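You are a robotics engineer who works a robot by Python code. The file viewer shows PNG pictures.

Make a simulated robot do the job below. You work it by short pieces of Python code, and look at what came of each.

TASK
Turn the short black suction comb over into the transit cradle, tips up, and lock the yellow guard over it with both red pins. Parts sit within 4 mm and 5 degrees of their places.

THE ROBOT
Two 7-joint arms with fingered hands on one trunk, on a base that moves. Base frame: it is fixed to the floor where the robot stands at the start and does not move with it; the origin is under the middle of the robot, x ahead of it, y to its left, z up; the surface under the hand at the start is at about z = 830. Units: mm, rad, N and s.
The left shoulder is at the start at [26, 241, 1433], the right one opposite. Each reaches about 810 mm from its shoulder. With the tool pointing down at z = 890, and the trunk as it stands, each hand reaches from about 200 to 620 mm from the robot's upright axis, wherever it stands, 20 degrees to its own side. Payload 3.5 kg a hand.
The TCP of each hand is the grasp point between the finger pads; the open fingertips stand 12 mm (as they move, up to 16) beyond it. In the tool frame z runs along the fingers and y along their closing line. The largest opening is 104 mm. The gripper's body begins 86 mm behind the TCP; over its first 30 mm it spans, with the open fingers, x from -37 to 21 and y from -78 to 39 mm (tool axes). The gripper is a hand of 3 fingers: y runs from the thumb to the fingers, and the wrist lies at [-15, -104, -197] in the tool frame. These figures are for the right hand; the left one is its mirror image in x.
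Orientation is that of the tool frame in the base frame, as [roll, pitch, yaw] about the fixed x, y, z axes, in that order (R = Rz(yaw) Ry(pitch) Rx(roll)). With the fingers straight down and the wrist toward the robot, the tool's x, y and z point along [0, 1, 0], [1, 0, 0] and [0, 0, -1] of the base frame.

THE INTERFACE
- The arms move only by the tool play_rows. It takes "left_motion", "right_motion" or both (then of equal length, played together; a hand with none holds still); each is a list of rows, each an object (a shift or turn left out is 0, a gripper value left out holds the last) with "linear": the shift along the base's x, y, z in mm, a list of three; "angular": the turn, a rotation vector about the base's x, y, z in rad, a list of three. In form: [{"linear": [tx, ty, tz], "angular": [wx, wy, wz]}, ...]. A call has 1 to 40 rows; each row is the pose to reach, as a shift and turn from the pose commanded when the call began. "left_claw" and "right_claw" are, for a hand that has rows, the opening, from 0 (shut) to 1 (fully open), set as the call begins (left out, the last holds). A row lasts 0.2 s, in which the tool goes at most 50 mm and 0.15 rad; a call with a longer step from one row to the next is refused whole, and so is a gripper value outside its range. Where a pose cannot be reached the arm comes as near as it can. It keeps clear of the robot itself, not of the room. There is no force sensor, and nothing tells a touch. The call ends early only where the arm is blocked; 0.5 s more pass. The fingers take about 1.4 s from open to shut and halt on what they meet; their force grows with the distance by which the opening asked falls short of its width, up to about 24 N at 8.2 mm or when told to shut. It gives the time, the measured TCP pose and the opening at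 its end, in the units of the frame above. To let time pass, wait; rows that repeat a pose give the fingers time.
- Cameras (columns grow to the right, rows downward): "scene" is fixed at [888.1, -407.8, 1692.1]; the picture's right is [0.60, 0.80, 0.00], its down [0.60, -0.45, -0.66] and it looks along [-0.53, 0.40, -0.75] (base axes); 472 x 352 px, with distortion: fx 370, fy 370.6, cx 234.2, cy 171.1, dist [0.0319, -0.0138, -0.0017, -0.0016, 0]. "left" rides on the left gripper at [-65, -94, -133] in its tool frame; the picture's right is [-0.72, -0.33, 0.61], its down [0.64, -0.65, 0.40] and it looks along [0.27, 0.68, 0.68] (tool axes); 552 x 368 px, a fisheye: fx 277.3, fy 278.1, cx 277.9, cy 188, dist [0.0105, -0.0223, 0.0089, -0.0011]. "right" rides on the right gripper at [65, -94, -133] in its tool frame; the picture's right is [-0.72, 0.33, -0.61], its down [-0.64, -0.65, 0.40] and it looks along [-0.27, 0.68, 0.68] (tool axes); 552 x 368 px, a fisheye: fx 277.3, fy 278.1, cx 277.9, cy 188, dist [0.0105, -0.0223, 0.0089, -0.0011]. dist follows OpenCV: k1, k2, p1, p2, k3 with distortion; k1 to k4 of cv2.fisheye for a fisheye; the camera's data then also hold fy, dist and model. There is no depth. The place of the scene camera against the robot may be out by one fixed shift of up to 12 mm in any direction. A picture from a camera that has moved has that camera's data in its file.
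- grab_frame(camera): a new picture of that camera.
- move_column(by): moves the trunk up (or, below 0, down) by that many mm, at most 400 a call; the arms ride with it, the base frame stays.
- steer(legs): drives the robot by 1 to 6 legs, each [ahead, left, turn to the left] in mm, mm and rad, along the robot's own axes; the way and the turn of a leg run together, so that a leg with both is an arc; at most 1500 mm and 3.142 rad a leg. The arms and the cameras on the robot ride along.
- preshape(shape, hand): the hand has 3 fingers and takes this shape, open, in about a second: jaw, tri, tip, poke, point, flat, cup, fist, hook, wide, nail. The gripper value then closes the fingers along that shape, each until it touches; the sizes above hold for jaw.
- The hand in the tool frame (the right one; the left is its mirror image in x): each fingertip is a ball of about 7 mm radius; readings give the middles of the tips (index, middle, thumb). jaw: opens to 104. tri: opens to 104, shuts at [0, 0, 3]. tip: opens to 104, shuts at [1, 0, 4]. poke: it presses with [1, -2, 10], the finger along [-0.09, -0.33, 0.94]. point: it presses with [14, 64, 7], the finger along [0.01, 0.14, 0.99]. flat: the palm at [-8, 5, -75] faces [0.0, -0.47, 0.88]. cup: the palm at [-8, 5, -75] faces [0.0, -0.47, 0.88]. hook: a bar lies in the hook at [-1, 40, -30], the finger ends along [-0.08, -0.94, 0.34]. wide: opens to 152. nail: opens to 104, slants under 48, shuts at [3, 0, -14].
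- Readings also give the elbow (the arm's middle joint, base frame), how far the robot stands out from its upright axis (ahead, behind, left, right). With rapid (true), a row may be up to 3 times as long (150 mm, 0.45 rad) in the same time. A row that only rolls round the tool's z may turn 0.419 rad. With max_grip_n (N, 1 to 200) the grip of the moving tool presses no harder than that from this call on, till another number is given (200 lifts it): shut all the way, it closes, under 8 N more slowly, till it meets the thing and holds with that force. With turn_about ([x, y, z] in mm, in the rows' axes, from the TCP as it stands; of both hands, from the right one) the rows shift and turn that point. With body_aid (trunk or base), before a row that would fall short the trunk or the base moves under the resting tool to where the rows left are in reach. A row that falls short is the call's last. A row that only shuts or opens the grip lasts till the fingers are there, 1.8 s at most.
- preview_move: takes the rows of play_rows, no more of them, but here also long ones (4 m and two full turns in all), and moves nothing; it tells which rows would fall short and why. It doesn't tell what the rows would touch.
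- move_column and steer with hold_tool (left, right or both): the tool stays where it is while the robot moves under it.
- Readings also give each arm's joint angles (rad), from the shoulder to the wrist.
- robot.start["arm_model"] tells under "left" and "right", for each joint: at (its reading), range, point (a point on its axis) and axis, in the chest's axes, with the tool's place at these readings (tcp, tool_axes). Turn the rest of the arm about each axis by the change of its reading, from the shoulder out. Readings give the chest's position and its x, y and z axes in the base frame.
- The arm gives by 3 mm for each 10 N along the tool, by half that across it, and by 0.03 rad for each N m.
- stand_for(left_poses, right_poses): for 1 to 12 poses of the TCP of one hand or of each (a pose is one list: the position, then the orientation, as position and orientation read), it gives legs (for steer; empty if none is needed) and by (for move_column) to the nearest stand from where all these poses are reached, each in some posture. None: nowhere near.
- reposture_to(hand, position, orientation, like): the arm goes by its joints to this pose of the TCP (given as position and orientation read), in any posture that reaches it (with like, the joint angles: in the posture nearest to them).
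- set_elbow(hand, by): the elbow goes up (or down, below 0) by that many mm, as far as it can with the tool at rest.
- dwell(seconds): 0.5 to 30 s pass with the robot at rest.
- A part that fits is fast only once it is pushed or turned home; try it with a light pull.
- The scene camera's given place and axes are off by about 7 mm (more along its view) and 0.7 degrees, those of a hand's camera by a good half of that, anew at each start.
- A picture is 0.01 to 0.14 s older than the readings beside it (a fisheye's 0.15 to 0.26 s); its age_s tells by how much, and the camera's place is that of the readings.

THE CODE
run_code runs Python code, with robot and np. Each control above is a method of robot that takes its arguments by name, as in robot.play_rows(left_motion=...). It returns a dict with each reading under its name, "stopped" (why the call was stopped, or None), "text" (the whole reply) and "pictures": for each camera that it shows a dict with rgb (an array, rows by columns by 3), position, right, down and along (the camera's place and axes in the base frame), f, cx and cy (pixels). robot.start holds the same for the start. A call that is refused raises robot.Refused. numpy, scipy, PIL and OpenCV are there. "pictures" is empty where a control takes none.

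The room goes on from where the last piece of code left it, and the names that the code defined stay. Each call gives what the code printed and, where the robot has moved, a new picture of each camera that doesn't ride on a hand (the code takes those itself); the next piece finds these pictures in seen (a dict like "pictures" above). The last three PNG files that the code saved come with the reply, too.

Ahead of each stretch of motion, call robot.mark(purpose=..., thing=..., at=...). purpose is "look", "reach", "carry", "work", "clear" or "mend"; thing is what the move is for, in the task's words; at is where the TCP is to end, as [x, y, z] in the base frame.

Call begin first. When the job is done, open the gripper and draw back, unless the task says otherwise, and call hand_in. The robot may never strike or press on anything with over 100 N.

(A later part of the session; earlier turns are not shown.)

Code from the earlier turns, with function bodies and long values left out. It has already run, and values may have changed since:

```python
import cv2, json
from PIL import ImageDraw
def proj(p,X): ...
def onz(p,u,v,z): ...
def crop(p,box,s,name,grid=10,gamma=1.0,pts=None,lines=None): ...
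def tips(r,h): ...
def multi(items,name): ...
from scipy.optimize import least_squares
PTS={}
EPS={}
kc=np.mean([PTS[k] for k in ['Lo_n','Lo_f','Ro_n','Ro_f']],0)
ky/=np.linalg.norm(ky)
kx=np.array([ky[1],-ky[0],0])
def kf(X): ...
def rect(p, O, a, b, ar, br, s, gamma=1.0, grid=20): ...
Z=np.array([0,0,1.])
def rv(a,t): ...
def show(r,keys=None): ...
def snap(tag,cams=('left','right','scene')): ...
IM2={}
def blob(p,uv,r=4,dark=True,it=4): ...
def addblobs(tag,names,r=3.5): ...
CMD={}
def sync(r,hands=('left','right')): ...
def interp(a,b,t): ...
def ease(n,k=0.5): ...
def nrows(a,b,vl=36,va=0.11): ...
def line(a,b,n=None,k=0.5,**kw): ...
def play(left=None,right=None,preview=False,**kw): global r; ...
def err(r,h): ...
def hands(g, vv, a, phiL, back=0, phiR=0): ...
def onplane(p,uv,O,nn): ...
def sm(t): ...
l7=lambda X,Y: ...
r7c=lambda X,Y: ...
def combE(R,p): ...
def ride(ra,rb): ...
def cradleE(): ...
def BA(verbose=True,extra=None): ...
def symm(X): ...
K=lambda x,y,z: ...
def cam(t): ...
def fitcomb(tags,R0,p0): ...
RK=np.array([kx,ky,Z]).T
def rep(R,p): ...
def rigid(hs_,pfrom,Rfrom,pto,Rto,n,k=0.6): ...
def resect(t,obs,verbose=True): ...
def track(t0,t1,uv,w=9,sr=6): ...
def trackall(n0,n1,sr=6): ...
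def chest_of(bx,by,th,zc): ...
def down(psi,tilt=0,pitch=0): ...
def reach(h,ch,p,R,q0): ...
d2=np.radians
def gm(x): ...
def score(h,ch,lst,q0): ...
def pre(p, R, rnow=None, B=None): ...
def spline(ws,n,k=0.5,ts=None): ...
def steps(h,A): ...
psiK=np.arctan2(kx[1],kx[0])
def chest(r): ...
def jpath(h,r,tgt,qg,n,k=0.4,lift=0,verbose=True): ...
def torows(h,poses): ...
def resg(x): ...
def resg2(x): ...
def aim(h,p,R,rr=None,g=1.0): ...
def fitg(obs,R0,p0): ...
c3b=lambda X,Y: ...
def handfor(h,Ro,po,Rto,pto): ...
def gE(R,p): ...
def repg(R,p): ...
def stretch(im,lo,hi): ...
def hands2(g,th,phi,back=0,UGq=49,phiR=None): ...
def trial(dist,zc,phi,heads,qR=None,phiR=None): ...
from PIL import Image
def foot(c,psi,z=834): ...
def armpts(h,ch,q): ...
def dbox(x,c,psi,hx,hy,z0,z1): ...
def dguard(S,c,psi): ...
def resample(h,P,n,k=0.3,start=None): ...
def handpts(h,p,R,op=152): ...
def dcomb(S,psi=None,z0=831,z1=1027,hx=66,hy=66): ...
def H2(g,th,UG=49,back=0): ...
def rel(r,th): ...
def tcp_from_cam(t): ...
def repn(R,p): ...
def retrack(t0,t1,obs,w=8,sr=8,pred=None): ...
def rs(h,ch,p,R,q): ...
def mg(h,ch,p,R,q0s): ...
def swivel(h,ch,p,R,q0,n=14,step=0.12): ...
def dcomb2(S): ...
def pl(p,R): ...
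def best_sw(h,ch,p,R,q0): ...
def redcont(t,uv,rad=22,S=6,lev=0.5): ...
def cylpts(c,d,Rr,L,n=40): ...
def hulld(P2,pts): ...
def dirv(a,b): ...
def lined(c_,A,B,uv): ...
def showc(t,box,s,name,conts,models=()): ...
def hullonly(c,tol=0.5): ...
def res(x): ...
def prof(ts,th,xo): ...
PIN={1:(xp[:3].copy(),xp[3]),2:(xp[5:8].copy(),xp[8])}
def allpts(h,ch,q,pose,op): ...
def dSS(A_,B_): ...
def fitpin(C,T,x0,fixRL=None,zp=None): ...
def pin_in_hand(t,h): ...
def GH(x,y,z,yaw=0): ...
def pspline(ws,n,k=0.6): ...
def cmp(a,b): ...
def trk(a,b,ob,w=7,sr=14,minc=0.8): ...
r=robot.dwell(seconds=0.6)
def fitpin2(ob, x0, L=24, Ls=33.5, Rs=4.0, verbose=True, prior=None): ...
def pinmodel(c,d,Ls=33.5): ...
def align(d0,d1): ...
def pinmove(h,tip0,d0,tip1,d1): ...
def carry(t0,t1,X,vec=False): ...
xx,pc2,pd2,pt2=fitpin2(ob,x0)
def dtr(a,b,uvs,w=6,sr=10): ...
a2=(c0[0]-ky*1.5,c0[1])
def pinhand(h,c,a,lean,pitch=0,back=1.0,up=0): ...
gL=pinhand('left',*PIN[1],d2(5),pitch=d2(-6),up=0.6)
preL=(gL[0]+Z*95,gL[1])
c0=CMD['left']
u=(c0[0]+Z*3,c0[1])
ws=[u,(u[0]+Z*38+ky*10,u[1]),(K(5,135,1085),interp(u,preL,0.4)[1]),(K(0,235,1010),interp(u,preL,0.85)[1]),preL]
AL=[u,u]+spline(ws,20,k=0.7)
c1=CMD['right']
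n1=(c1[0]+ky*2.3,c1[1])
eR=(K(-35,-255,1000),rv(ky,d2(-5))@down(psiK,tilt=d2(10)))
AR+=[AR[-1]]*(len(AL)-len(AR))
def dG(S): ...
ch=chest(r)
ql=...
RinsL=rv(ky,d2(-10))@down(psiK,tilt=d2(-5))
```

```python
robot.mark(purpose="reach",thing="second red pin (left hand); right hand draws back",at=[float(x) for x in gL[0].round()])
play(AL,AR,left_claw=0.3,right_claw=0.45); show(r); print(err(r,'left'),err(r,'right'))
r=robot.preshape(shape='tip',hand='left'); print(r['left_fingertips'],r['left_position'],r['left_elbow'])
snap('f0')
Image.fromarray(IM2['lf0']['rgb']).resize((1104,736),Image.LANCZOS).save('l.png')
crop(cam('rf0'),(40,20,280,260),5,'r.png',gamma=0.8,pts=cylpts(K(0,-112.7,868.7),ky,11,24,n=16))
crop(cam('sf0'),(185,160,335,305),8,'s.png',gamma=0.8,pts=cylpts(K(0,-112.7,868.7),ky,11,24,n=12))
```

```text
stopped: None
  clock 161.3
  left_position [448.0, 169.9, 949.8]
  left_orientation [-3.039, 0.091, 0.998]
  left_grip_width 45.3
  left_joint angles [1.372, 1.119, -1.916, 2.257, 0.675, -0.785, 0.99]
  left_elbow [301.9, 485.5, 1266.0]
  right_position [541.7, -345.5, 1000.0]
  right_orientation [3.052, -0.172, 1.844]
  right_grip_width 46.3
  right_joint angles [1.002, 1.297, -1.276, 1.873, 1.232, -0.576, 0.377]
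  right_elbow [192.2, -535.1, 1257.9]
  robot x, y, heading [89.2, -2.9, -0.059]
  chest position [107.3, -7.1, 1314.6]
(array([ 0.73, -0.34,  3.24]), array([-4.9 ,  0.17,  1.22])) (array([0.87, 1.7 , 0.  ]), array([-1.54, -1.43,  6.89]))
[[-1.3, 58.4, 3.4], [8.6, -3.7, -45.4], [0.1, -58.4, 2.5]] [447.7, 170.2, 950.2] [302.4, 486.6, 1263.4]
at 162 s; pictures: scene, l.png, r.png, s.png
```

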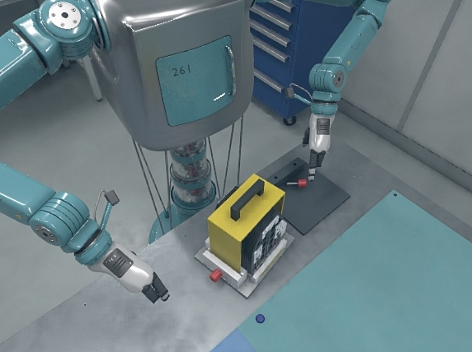

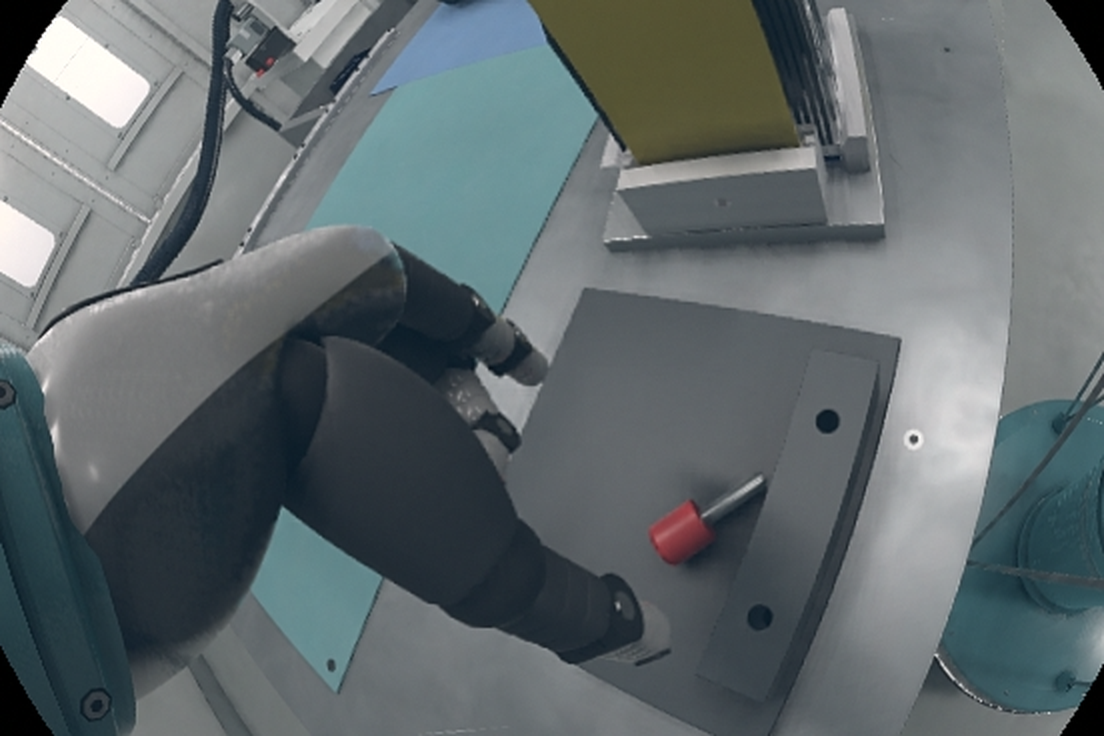

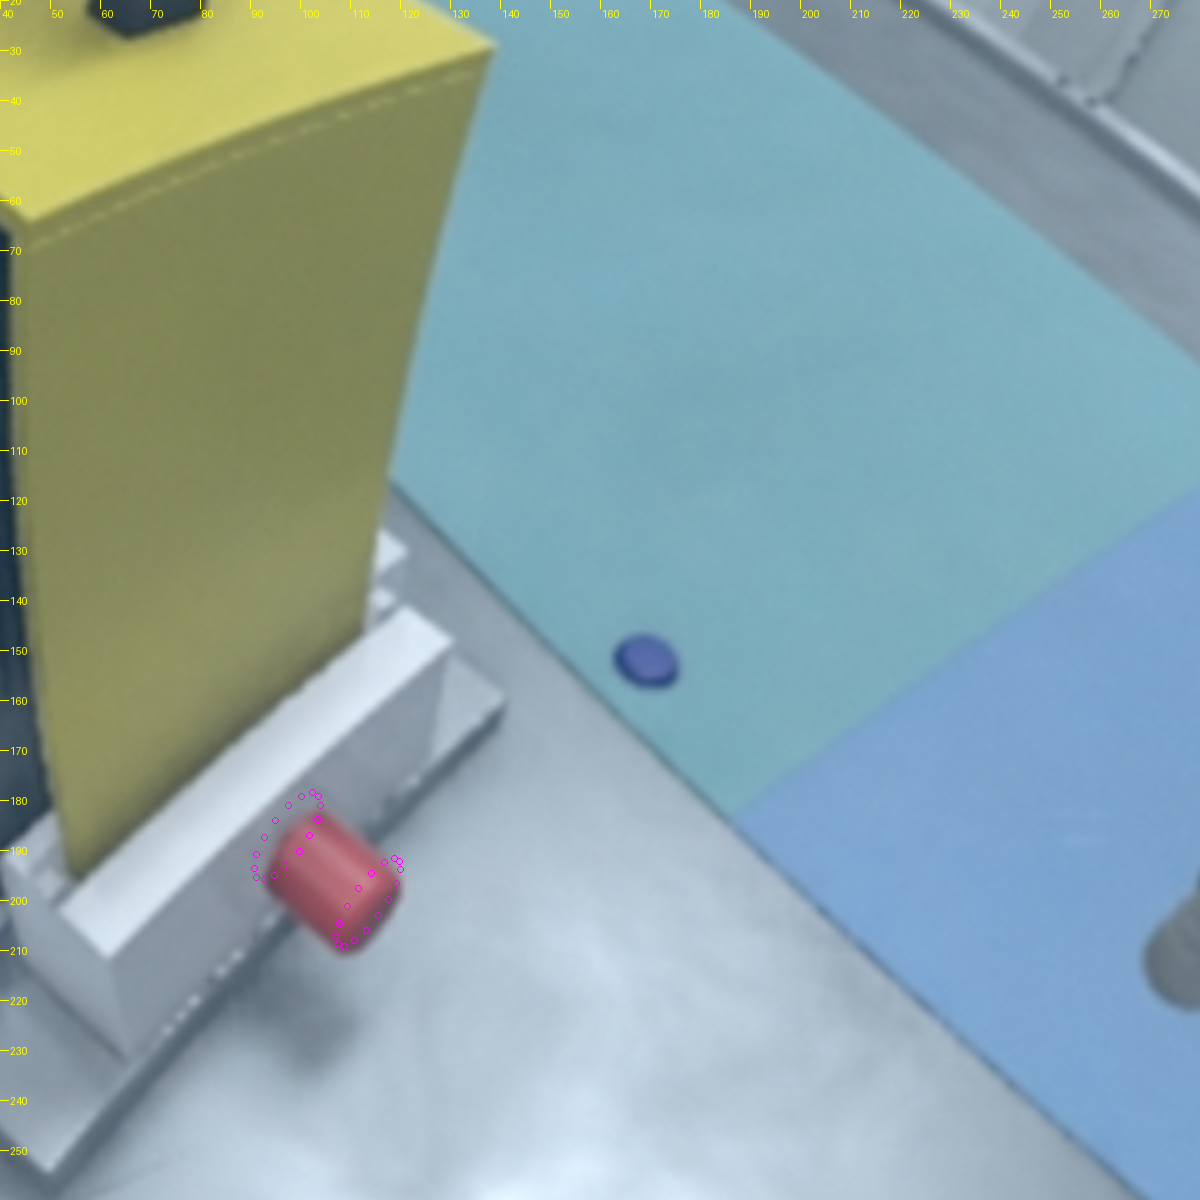

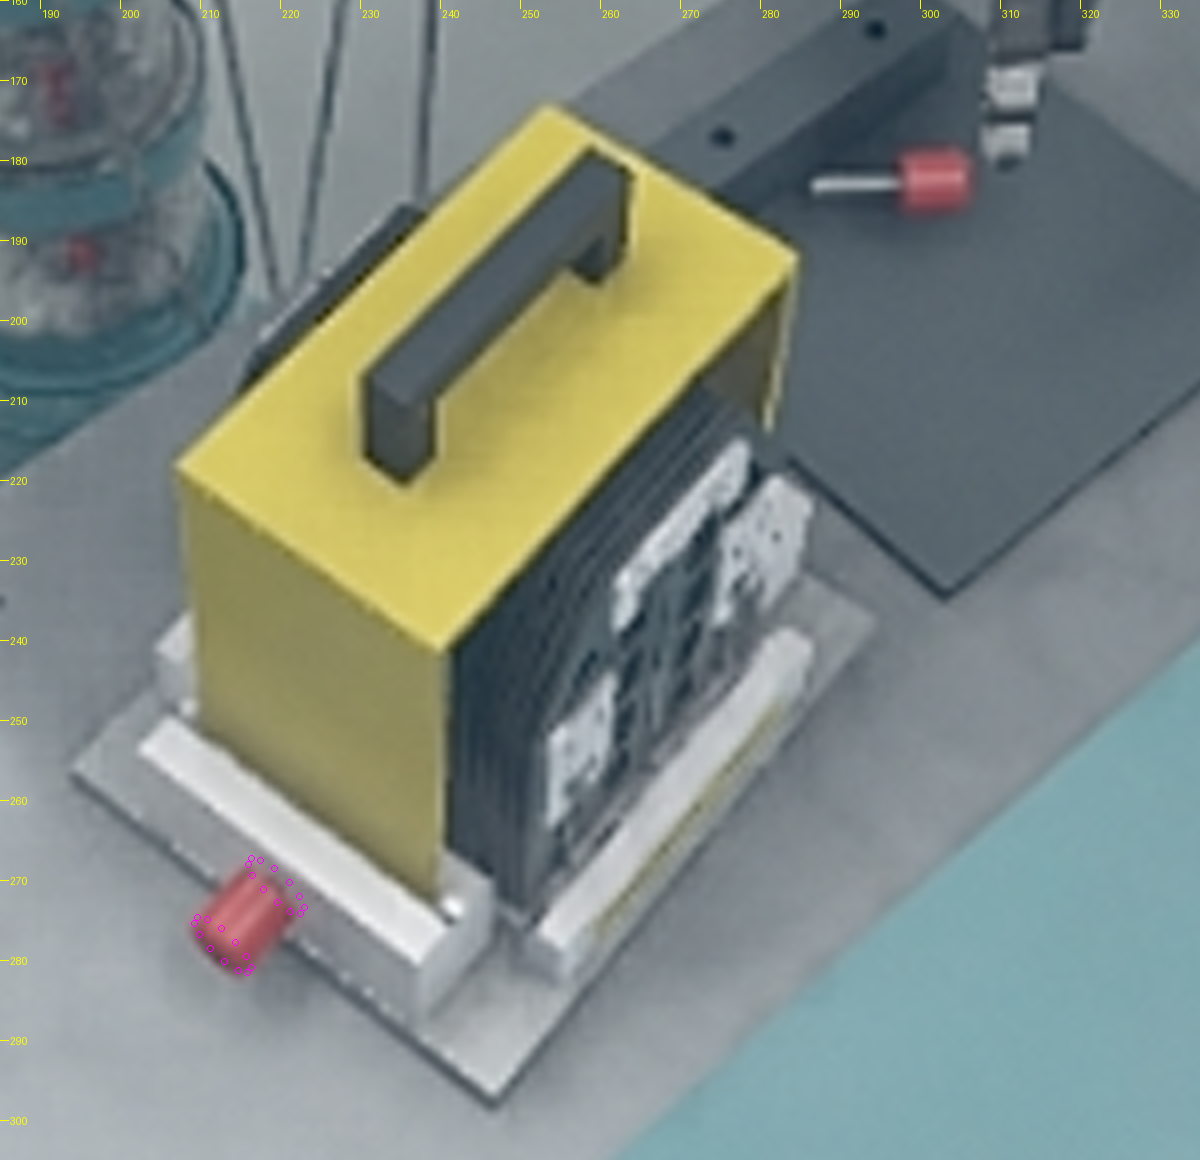

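```python
resect('rf0',{'Ro_n':(61.7,211.6),'Ro_f':(130.5,148),'pl_nR':(49.5,254.3),'dot':(169.3,152.2),'Rob_f':(127,166),'wf_oR':(121.5,130)})
cr_=redcont('rf0',(107,197),22,lev=0.5)
def res(x): 
    d=ky; c=K(x[0],-100.7-x[1]-x[2]/2,x[3])
    P=np.r_[cylpts(c+d*0.6,d,11,x[2]-1.2),cylpts(c,d,9.8,x[2])]
    return np.r_[hulld(proj(cam('rf0'),P),cr_)-0.15,x[0]/0.3,(x[3]-868.7)/0.3]
s=least_squares(res,[0,0,24,868.7],loss='soft_l1',f_scale=0.4); print('x,gap,L,z',s.x.round(2),np.sqrt(np.mean(s.fun**2)))
showc('rf0',(80,170,135,220),16,'r.png',[cr_],[cylpts(K(0,-112.7,868.7),ky,11,24)])
crop(cam('lf0'),(290,60,470,320),4.5,'l.png',gamma=0.8,pts=[PTS[k] for k in ('Lo_n','Lo_f','pl_nL','pl_fL','holeLo','H1','H2','screw1','matA','matB','wn_oL')])
```

```text
rf0 eps [ 0.09 -0.77 -0.7  -0.66  0.52  1.67] res [-0.  -0.4  0.1 -0.1 -0.   0.1  0.6 -0.2 -1.   5.8  0.1 -0.2]
x,gap,L,z [ -0.38   3.42  20.8  868.55] 0.5345743937896814
at 162 s; pictures: r.png, l.png
```

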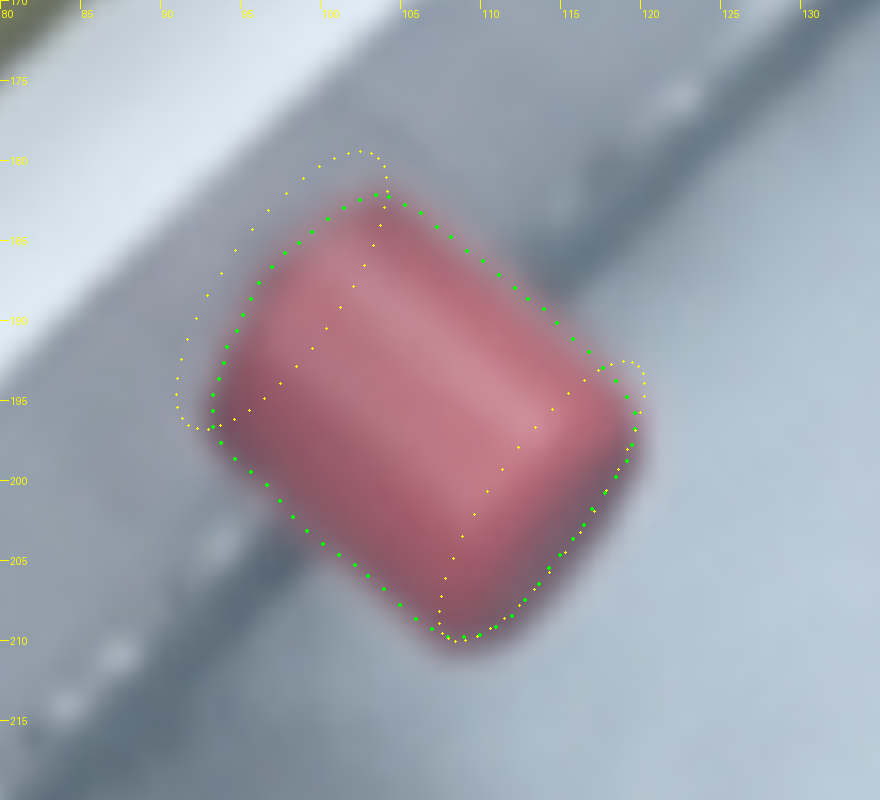

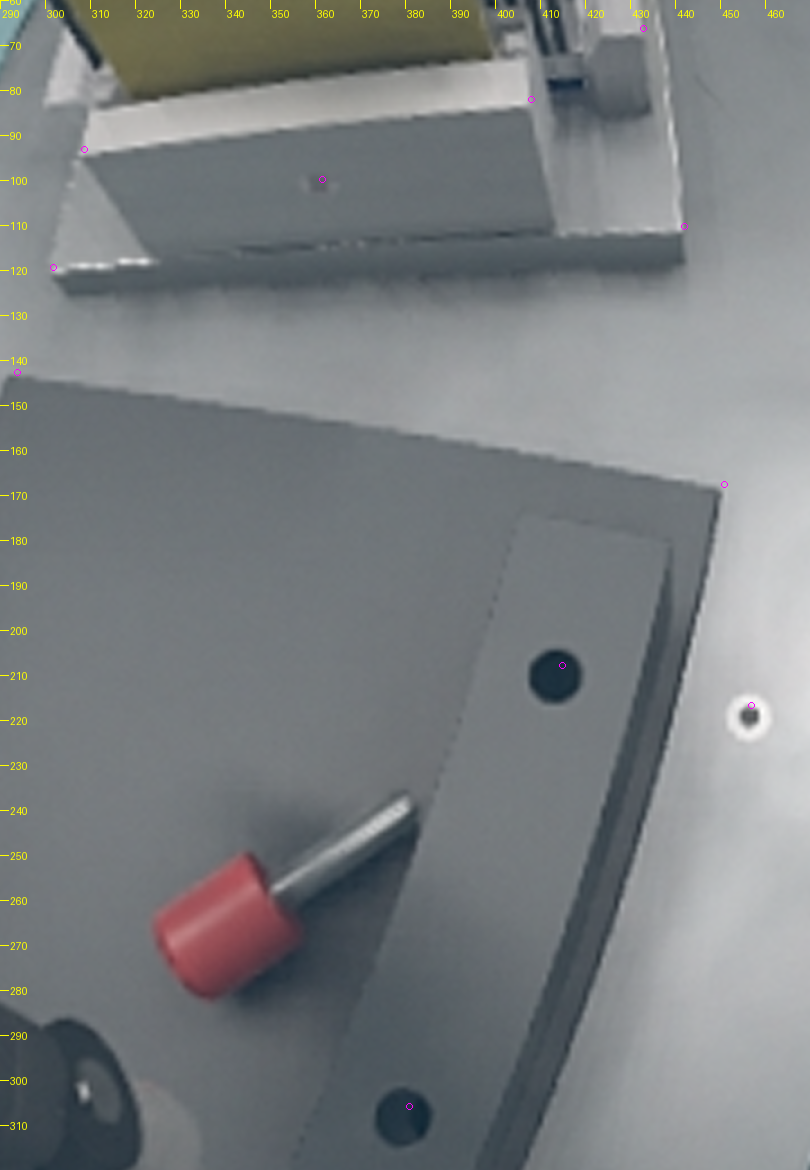

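```python
resect('rf0',{'Ro_n':(61.7,211.6),'Ro_f':(130.5,148),'pl_nR':(49.5,254.3),'dot':(169.3,152.2),'wf_oR':(121.5,130)})
def prof1(t,A,B,n=60,ch=None):
    P=np.linspace(A,B,n); q=proj(cam(t),P).astype(np.float32)
    return P,cv2.remap(IM2[t]['rgb'].astype(np.float32),q[None,:,0],q[None,:,1],cv2.INTER_CUBIC)[0]
# profile along the head's upper ridge facing the camera
for t in ('rf0','sf0'):
    v=np.array(cam(t)['position'])-K(0,-112,868.7); v-=ky*(v@ky); v/=np.linalg.norm(v)
    P,c=prof1(t,K(0,-94,868.7)+11*v,K(0,-134,868.7)+11*v,41)
    print(t,(v@RK).round(2)); print(np.c_[kf(P[0])[1]-np.arange(41),c.round(),(c[:,0]-c[:,1]).round()].astype(int).T)
crop(cam('rf0'),(55,140,140,225),12,'r.png',gamma=0.9,grid=5,lines=[(PTS['Ro_n'],PTS['Ro_f']),(K(-53.9,-100.7,847),K(53.9,-100.7,847))],pts=cylpts(K(0,-114.7,868.7),ky,11,24,n=24))
resect('re3',{'Ro_n':(177.5,264.3),'Ro_f':(260,145),'dot':(265.4,159)}); print('e3 head',kf(carry('re2','re3',pc2)))
EPS['re4']=EPS['re3']; print(proj(cam('re4'),np.array([PTS['Ro_n'],PTS['dot']])),'e4 head',kf(carry('re2','re4',pc2)))
```

```text
rf0 eps [ 0.23 -0.79 -0.92 -0.06  1.05  1.65] res [-0.1 -0.3 -0.1  0.1 -0.1  0.2  0.4 -0.   0.   0. ]
rf0 [-0.46 -0.    0.89]
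[[ -93  -94  -95  -96  -97  -98  -99 -100 -101 -102 -103 -104 -105 -106 -107 -108 -109 -110 -111 -112 -113 -114 -115 -116 -117 -118 -119 -120 -121 -122 -123
  -124 -125 -126 -127 -128 -129 -130 -131 -132 -133]
 [ 204  184  146  128  122  121  119  114  112  113  116  132  147  153  155  155  154  155  155  158  159  161  161  163  164  166  167  169  170  172  173
   172  160  147  130  109   94   85   91  125  150]
 [ 218  195  155  136  130  129  126  119  109   94   78   74   79   81   82   81   81   82   83   85   85   86   86   86   87   87   88   88   88   89   91
    89   77   69   64   60   61   62   79  126  160]
 [ 231  209  169  151  145  143  139  132  123  106   91   88   92   94   95   95   94   95   95   97   97   98   98   99   99  100  100  101  101  102  103
   102   92   83   79   75   75   76   92  140  176]
 [ -14  -11   -9   -8   -8   -8   -7   -5    3   19   38   58   68   72   73   73   73   73   73   73   74   75   75   77   77   78   79   80   82   82   82
    83   83   78   66   48   33   23   11   -2  -10]]
sf0 [ 0.32 -0.    0.95]
[[ -93  -94  -95  -96  -97  -98  -99 -100 -101 -102 -103 -104 -105 -106 -107 -108 -109 -110 -111 -112 -113 -114 -115 -116 -117 -118 -119 -120 -121 -122 -123
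  -124 -125 -126 -127 -128 -129 -130 -131 -132 -133]
 [ 223  225  209  186  160  133  120  119  121  116  115  129  149  166  172  174  176  177  178  180  184  187  190  194  195  193  192  194  195  197  196
   188  177  160  138  122  107   90   83   97  123]
 [ 223  224  207  183  155  127  111  109  104   90   79   81   90   98  100   98   97   97   98  101  103  105  108  111  111  109  108  109  109  110  108
   102   92   80   68   61   55   53   57   80  115]
 [ 224  225  209  185  159  131  116  113  109   95   85   88   97  104  105  103  102  102  103  105  108  109  112  115  116  113  112  114  114  115  114
   109   99   88   76   70   65   61   65   87  121]
 [   0    1    2    3    4    7    8   11   16   27   36   47   59   68   72   76   79   80   80   80   81   82   82   83   84   84   85   85   86   87   87
    86   84   80   70   61   51   37   26   17    8]]
re3 eps [-0.37 -0.47 -0.79  0.77  3.85  1.51] res [-0.2 -0.   0.   0.2  0.4 -0.2]
e3 head [   0.46 -137.16  868.16]
[[230.71 296.15]
 [284.62 172.65]] e4 head [  -1.05 -112.56  867.11]
at 162 s; pictures: r.png
```

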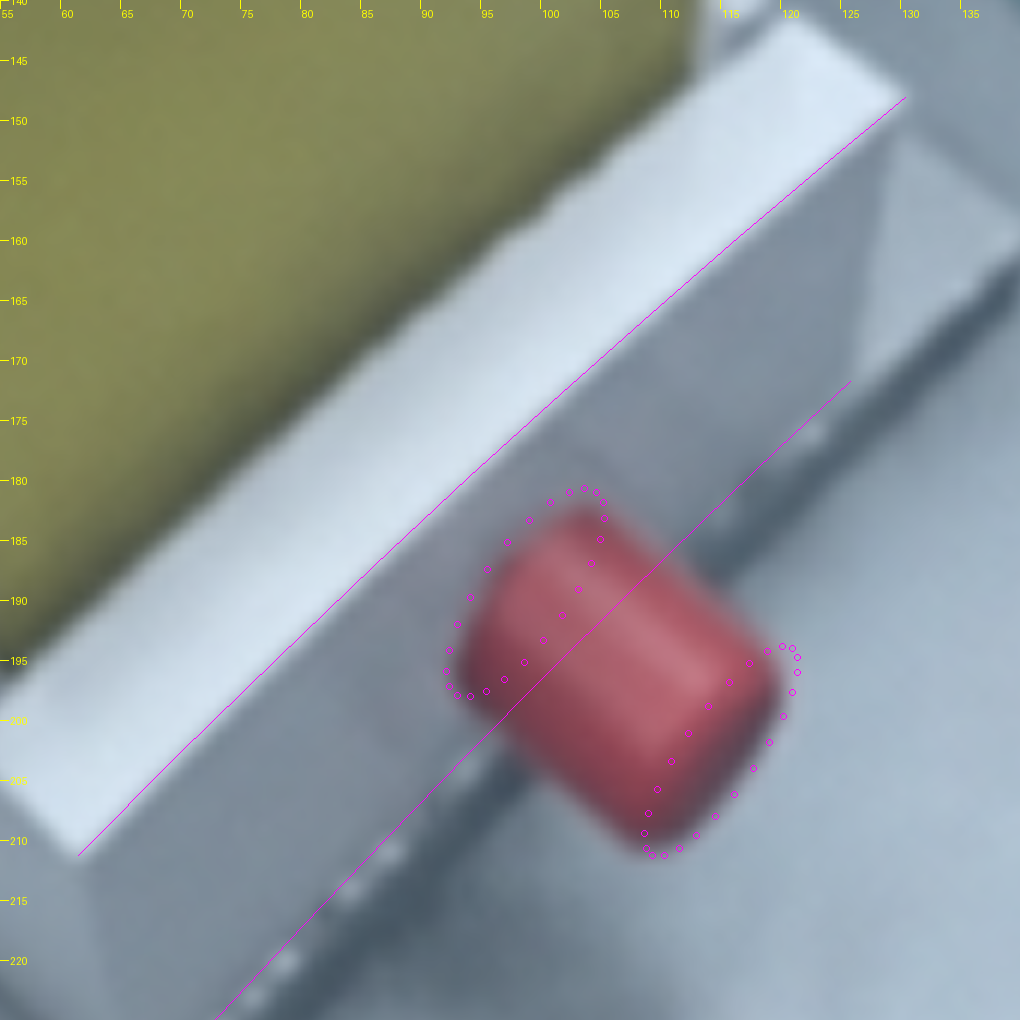

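```python
crop(cam('lf0'),(315,228,392,290),13,'l.png',gamma=0.8,grid=5)
hc_=hullonly(redcont('lf0',(340,266),26,lev=0.45),0.5)
ob={'lf0':dict(head=hc_,w=0.5,tip=(381.8,238.7))}
pr=lambda c,d:[(c[2]-847.5)/1.0,d[2]/0.015]
xx,pc3,pd3,pt3=fitpin2(ob,np.r_[PIN[1][0],PIN[1][1],0],L=23.5,prior=pr); print(pc3,np.degrees(xx[3:5]))
c=cam('lf0'); print([onz(c,*uv,874.5).round(1) for uv in [(404.5,174.5),(384,242),(357,310)]])
showc('lf0',(315,228,392,290),13,'l.png',[hc_],[pinmodel(pc3,pd3,xx[5])])
print(tcp_from_cam('lf0')[0],r['left_position'],CMD['left'][0])
```

```text
head [  2.4 270.  847.2] tip [-31.7 240.1 847.1] dir [-0.75 -0.66 -0.  ] Ls,Rs [33.61  4.  ] rms 0.25
[446.73 170.69 847.18] [-124.36   -0.13]
[array([415.3,  80.3, 874.5]), array([411. , 139.4, 874.5]), array([407.6, 196.1, 874.5])]
[447.7  170.52 950.39] [447.7, 170.2, 950.2] [447.27 170.24 946.56]
at 162 s; pictures: l.png
```

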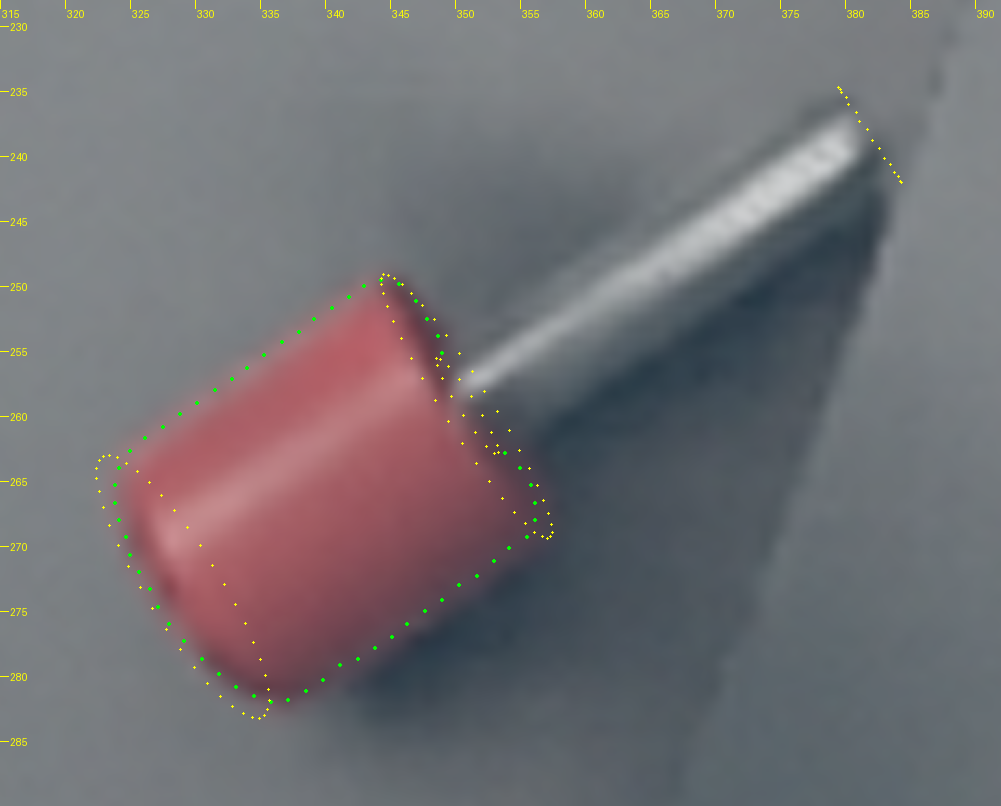

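```python
sync(r,('left',))
PIN[1]=(np.array([446.6,170.6,847.4]),d2(-124.2))
gL=pinhand('left',*PIN[1],d2(5),pitch=d2(-6),back=1.5,up=0.6)
play(line(CMD['left'],gL,10,k=1.0),None,left_claw=0.33); print(r['stopped'],r['left_position'],err(r,'left'),r['left_fingertips'],r['left_grip_width'],tips(r,'left')); snap('f1',('left','scene'))
showc('lf1',(220,170,380,320),6,'l.png',[],[pinmodel(PIN[1][0],dirv(PIN[1][1],0)),tips(r,'left')])
```

```text
None [448.3, 171.8, 852.3] (array([-0.45,  0.47,  0.84]), array([ 4.52, -3.65, -2.99])) [[-0.6, 22.9, 4.2], [9.0, -3.8, -47.0], [0.4, -24.7, 3.2]] 33.5 [[466.22 158.42 845.8 ]
 [456.36 181.79 898.56]
 [427.82 185.96 851.67]]
at 165 s; pictures: scene, l.png
```

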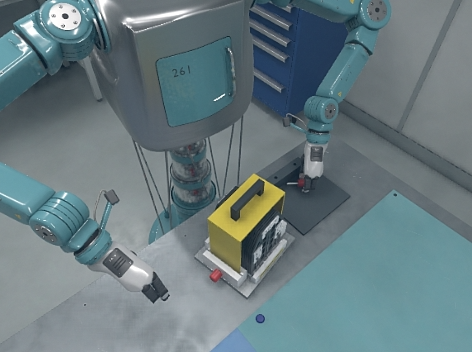

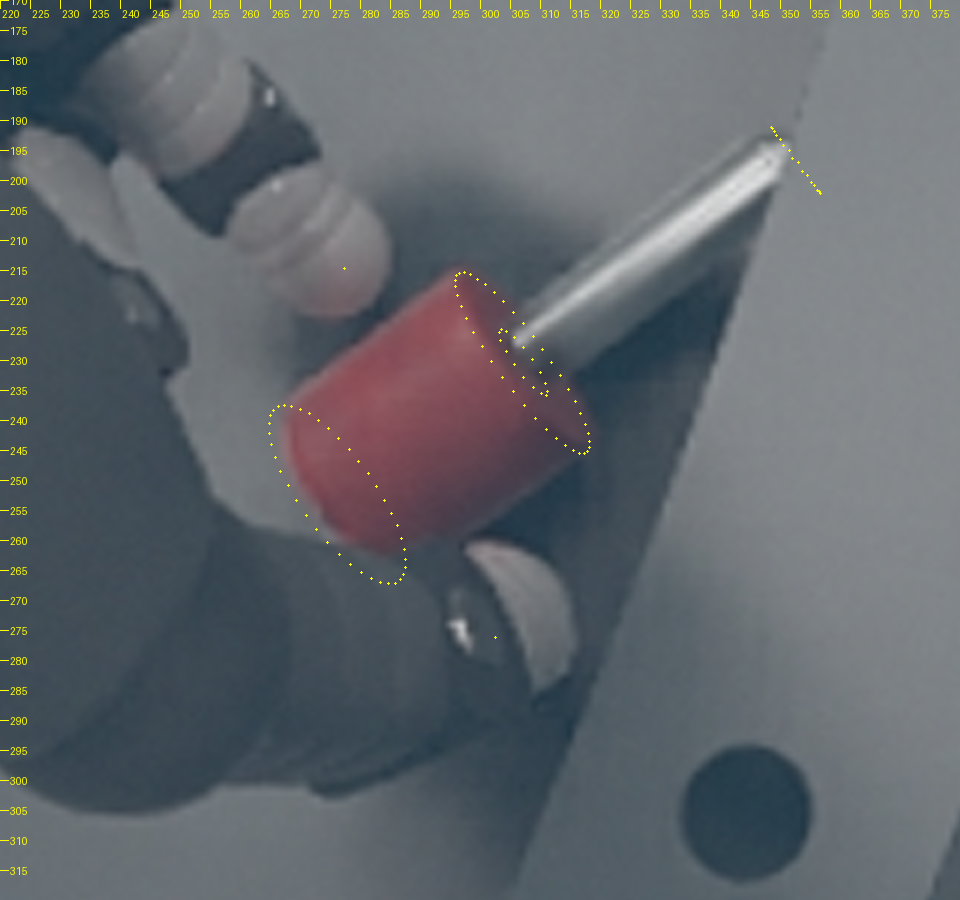

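```python
g2=(CMD['left'][0]-Z*0.8,CMD['left'][1])
play([g2]*4,None,left_claw=0.0); print(r['left_position'],err(r,'left'),r['left_fingertips'],r['left_grip_width'],tips(r,'left')); snap('f2')
multi([(cam('lf2'),(255,180,365,280),9,dict(gamma=0.7,grid=5)),(cam('sf2'),(280,170,315,198),18,dict(gamma=0.8,grid=5))],'l.png')
```

```text
[452.4, 170.3, 851.8] (array([ 3.65, -1.03,  1.14]), array([ 3.14, -7.52, -0.66])) [[-0.8, 17.2, 3.9], [9.6, -3.9, -55.7], [0.3, -13.4, 2.0]] 18.2 [[465.61 159.98 846.27]
 [461.62 181.02 906.66]
 [441.28 178.02 851.13]]
at 167 s; pictures: scene, l.png
```

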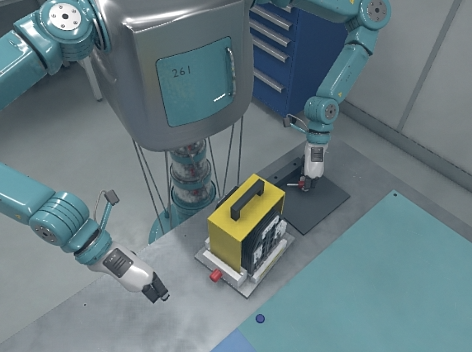

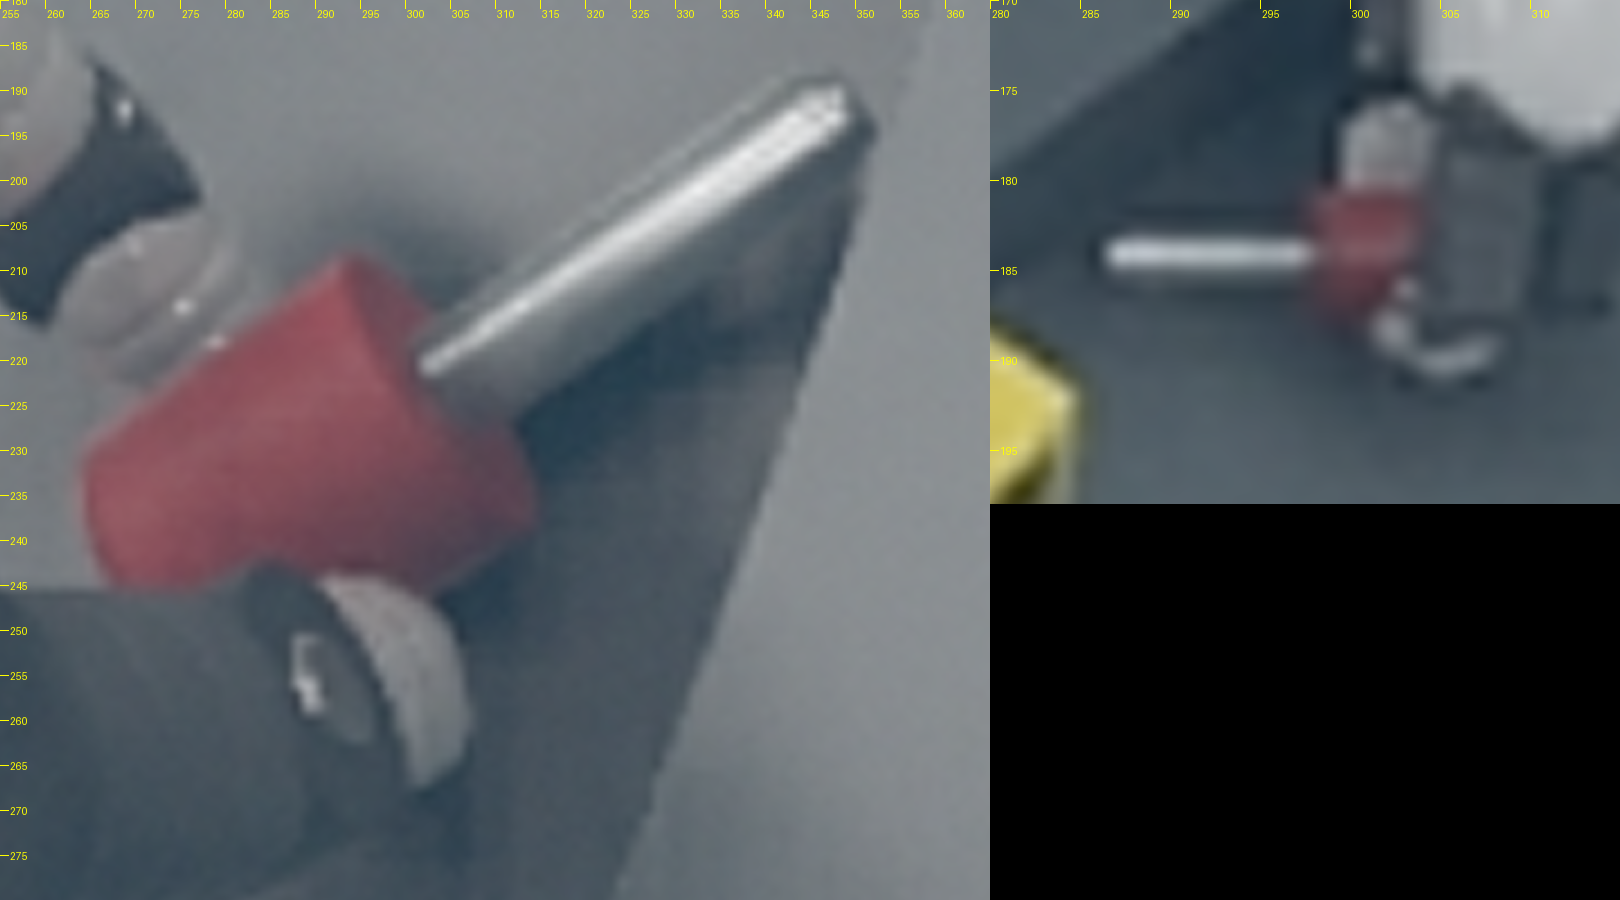

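```python
RinsL=rv(ky,d2(-10))@down(psiK,tilt=d2(-5))
w=(K(0,240,912),RinsL); print(proj(cam('sf2'),np.array([w[0],w[0]-ky*46])))
robot.mark(purpose="carry",thing="second red pin",at=[float(x) for x in K(0,153,872).round()])
c0=CMD['left']
A_=spline([c0,(c0[0]+[1.5,0,22],c0[1]),(c0[0]+[2,-8,48],interp(c0,w,0.25)[1]),w],12,k=0.9); print(steps('left',A_))
play(A_,None); print(r['left_position'],err(r,'left'),r['left_fingertips'],r['left_grip_width']); snap('f3')
multi([(cam('lf3'),(255,180,365,280),9,dict(gamma=0.7,grid=5)),(cam('sf3'),(275,165,310,198),18,dict(gamma=0.8,grid=5))],'l.png')
crop(cam('lf3'),(300,40,552,330),4,'l2.png',gamma=0.8,pts=[PTS[k] for k in ('Lo_n','Lo_f','pl_nL','pl_fL','holeLo','H1','H2','screw1','matA','matB','wn_oL')])
```

```text
[[299.07 174.46]
 [289.87 184.51]]
(np.float64(16.06419415705015), np.float64(0.1193096428187896))
[452.0, 143.5, 908.9] (array([ 0.1,  2.5, -3.1]), array([ 3.98,  4.63, -4.68])) [[-0.8, 17.2, 3.9], [8.7, -3.7, -59.3], [0.3, -13.4, 2.0]] 17.6
at 170 s; pictures: scene, l.png, l2.png
```

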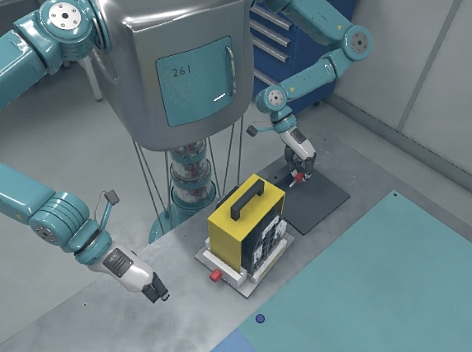

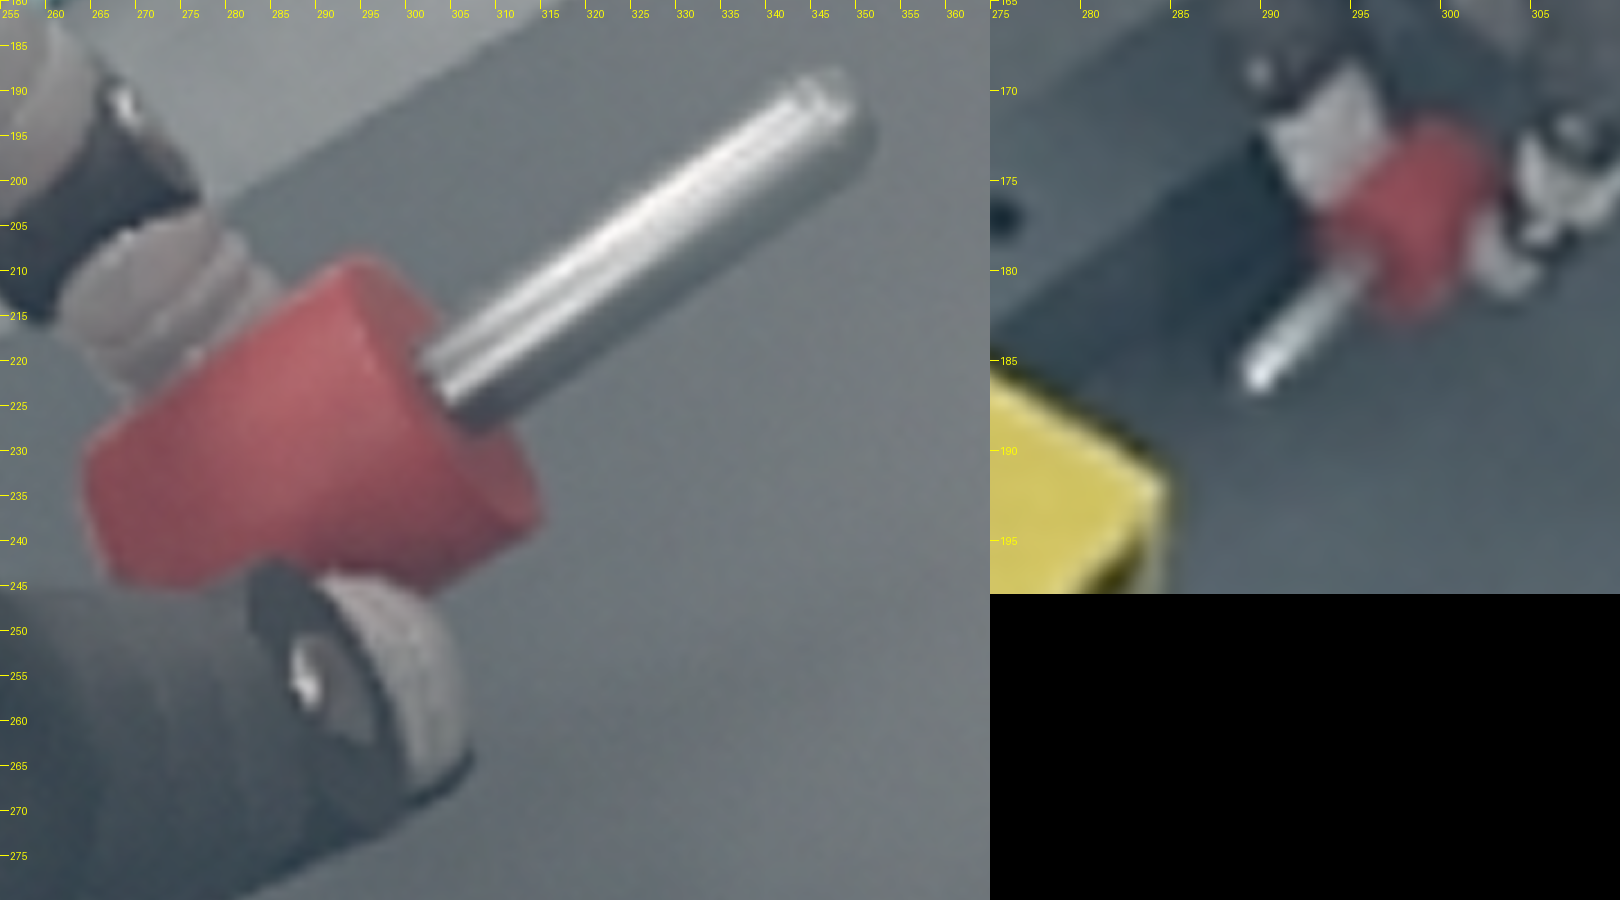

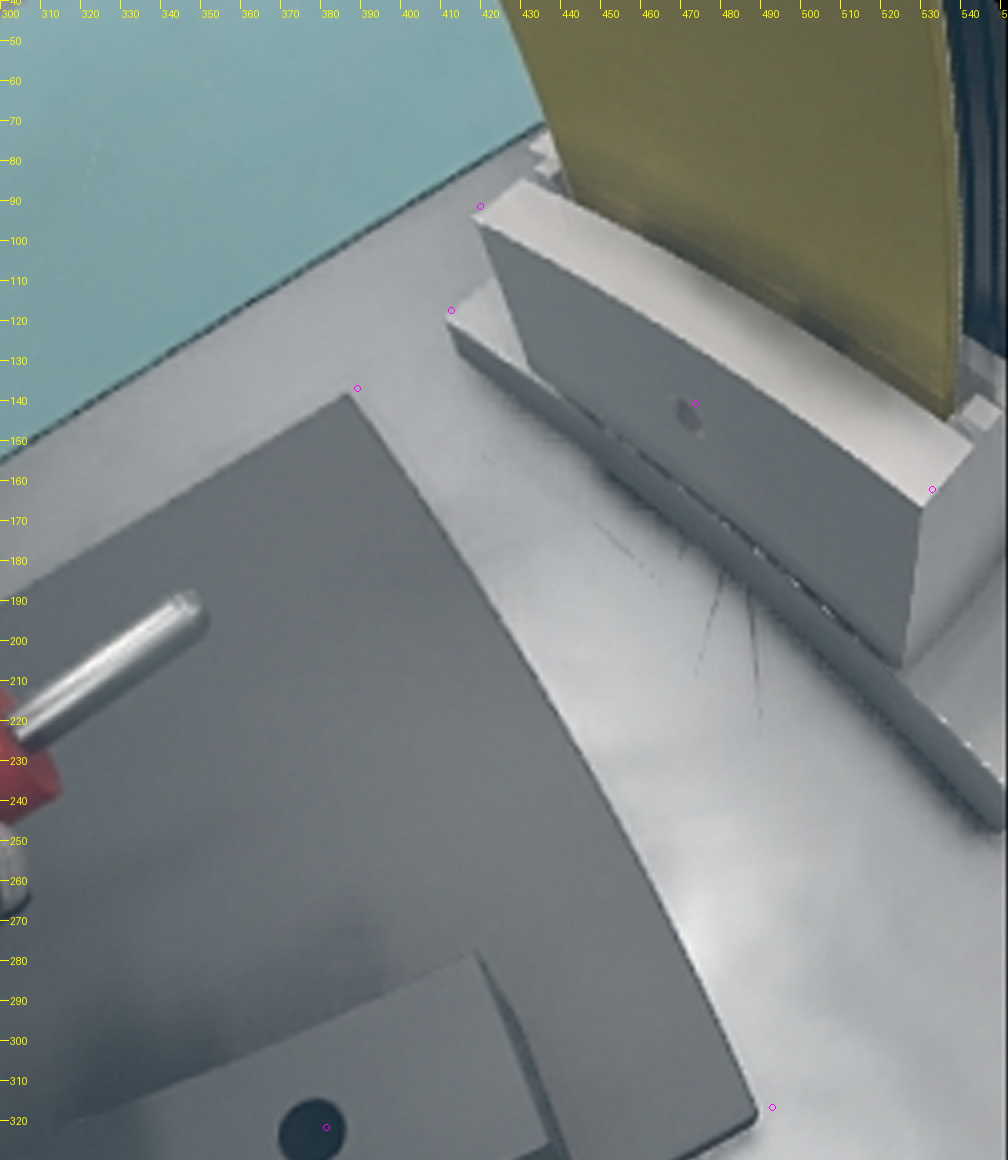

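```python
resect('lf3',{'Lo_f':(417.6,93.8),'Lo_n':(530.3,166.3),'pl_fL':(411.3,119.3),'matB':(387,138),'matA':(489.5,317.5),'H1':blob(IM2['lf3'],(378,322.7),r=10),'holeLo':(472.3,144)})
LP_=dict(head=[(294.7,207.6),(315.6,238),(280,218),(270,225.2),(264,230.3),(263.8,236),(266,242.5),(308,243),(300,211.3),(313.3,231)],w=1.0,
         shank=[(342,188.2),(322,202.8),(305,215.6),(349,199.8),(330,213.3),(312,226)],tip=(350.3,191.3))
hs_=hullonly(redcont('sf3',(298,177),9,lev=0.5),0.3)
ob={'lf3':LP_,'sf3':dict(tip=(289.7,186.2),axis=[(293,182.5)])}
x0=np.r_[K(0,240,906),psiK-np.pi/2,0]
xx,pc4,pd4,pt4=fitpin2(ob,x0,L=23.5); fitpin2({'lf3':LP_},x0,L=23.5)
print(hulld(proj(cam('sf3'),cylpts(pc4,pd4,11,23.5)),hs_).round(1))
print('tips mid',kf(tips(r,'left')[[0,2]].mean(0)))
# cross-check: on the mat
EPS['lf2']=None
x5,pc5,pd5,pt5=fitpin2({'lf2':LP_},np.r_[PIN[1][0],PIN[1][1],0],L=23.5,prior=lambda c,d:[(c[2]-847.4)/0.3,d[2]/0.005],verbose=False)
print('from mat: head',kf(carry('lf2','lf3',pc5)).round(1),'tip',kf(carry('lf2','lf3',pt5)).round(1),(carry('lf2','lf3',pd5,True)@RK).round(3))
showc('lf3',(255,180,365,280),8,'l.png',[LP_['head'],LP_['shank']],[pinmodel(pc4,pd4,xx[5])])
im=rect(cam('lf3'),K(0,100.7,868.8),-kx,Z,(-60,60),(-25,25),8,grid=10); d_=ImageDraw.Draw(im); d_.ellipse([480-32,200-32,480+32,200+32],outline=(255,0,255)); im.save('h.png')
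```

```text
lf3 eps [ 0.48 -1.94 -1.34 -3.28  3.67 -1.21] res [ 0.6 -0.1 -0.2 -0.5 -0.3 -0.   0.6  0.6 -0.2  1.   0.3 -0.  -0.7 -0.6]
head [  2.2 235.6 908.1] tip [  1.2 191.2 907.4] dir [-0.02 -1.   -0.01] Ls,Rs [32.74  3.86] rms 0.2
head [  2.4 235.7 907.9] tip [  1.6 191.1 907. ] dir [-0.02 -1.   -0.02] Ls,Rs [32.84  3.87] rms 0.2
[-0.5 -0.4 -0.1  0.1  0.  -0.1  0.  -0.1  0.   0.1 -0.  -0.  -0.1 -0.1  0.  -0.  -0.  -0.1 -0.2 -0.5 -0.5 -0.1 -0.   0.1  0.2  0.3  0.2  0.2  0.3  0.2  0.4
  0.4  0.2  0.1 -0.2 -0.9 -0.6 -0.6 -0.7 -0.6 -0.7 -0.6 -0.7 -0.6 -0.6 -0.5 -0.6 -0.6 -0.5 -0.5]
tips mid [  3.09 241.89 906.35]
from mat: head [  3.6 236.2 906.7] tip [  2.  191.2 906.5] [-0.04 -1.   -0.  ]
at 170 s; pictures: l.png, h.png
```

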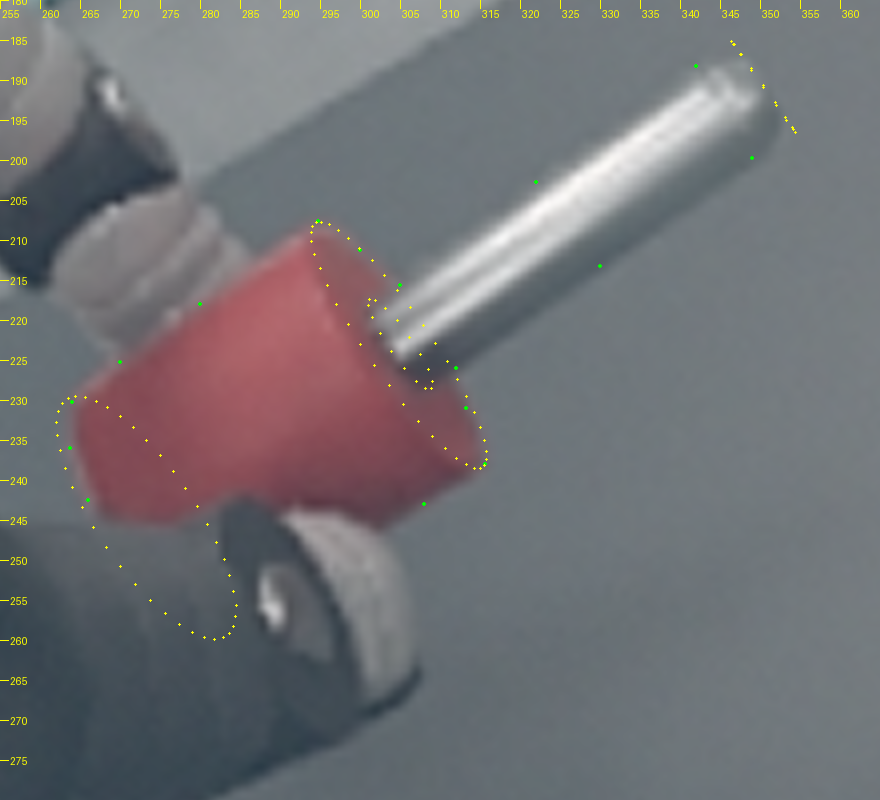

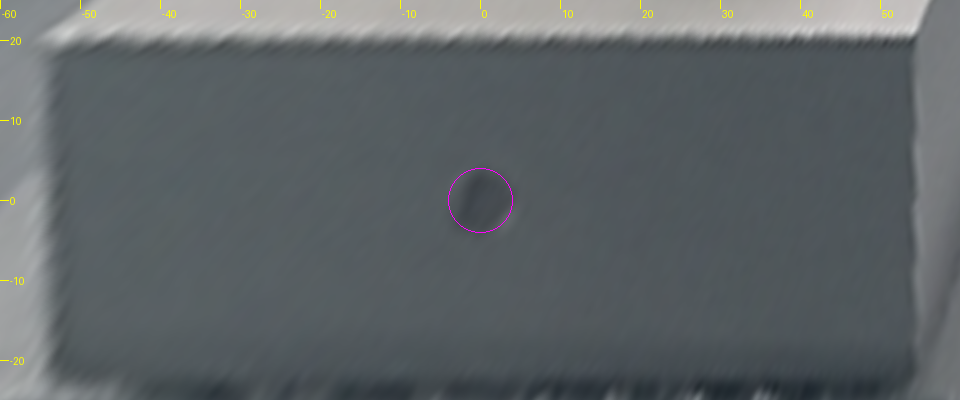

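```python
pt4m=K(1.5,191.2,907.1); pd4m=RK@np.array([-0.025,-1,-0.008]); pd4m/=np.linalg.norm(pd4m)
tL=pinmove('left',pt4m,pd4m,K(0,107,868.7),-ky)
c0=CMD['left']; mid=interp(c0,tL,0.7); mid=(mid[0]-Z*7,mid[1])
play(spline([c0,mid,tL],9,k=0.9),None); print(r['left_position'],err(r,'left'),r['left_fingertips'],r['left_joint angles']); snap('f4',('left',))
dtr('lf3','lf4',[(294,209),(314,238),(265,233)])
crop(cam('lf4'),(240,80,500,340),4.6,'l.png',gamma=0.8,pts=[PTS[k] for k in ('Lo_n','Lo_f','pl_nL','pl_fL','holeLo','matB')])
```

```text
[469.4, 60.8, 870.5] (array([-0.76,  2.06, -2.71]), array([ 6.04,  4.29, -3.61])) [[-0.8, 17.2, 3.9], [8.7, -3.7, -59.3], [-2.4, -13.7, 2.1]] [0.799, 0.452, -1.686, 1.95, -0.098, -1.674, 1.96]
lf4 (294, 209) [-0.15 -0.86] 0.96
lf4 (314, 238) [-2.63  0.38] 0.79
lf4 (265, 233) [ 0.95 -0.09] 0.98
at 172 s; pictures: scene, l.png
```

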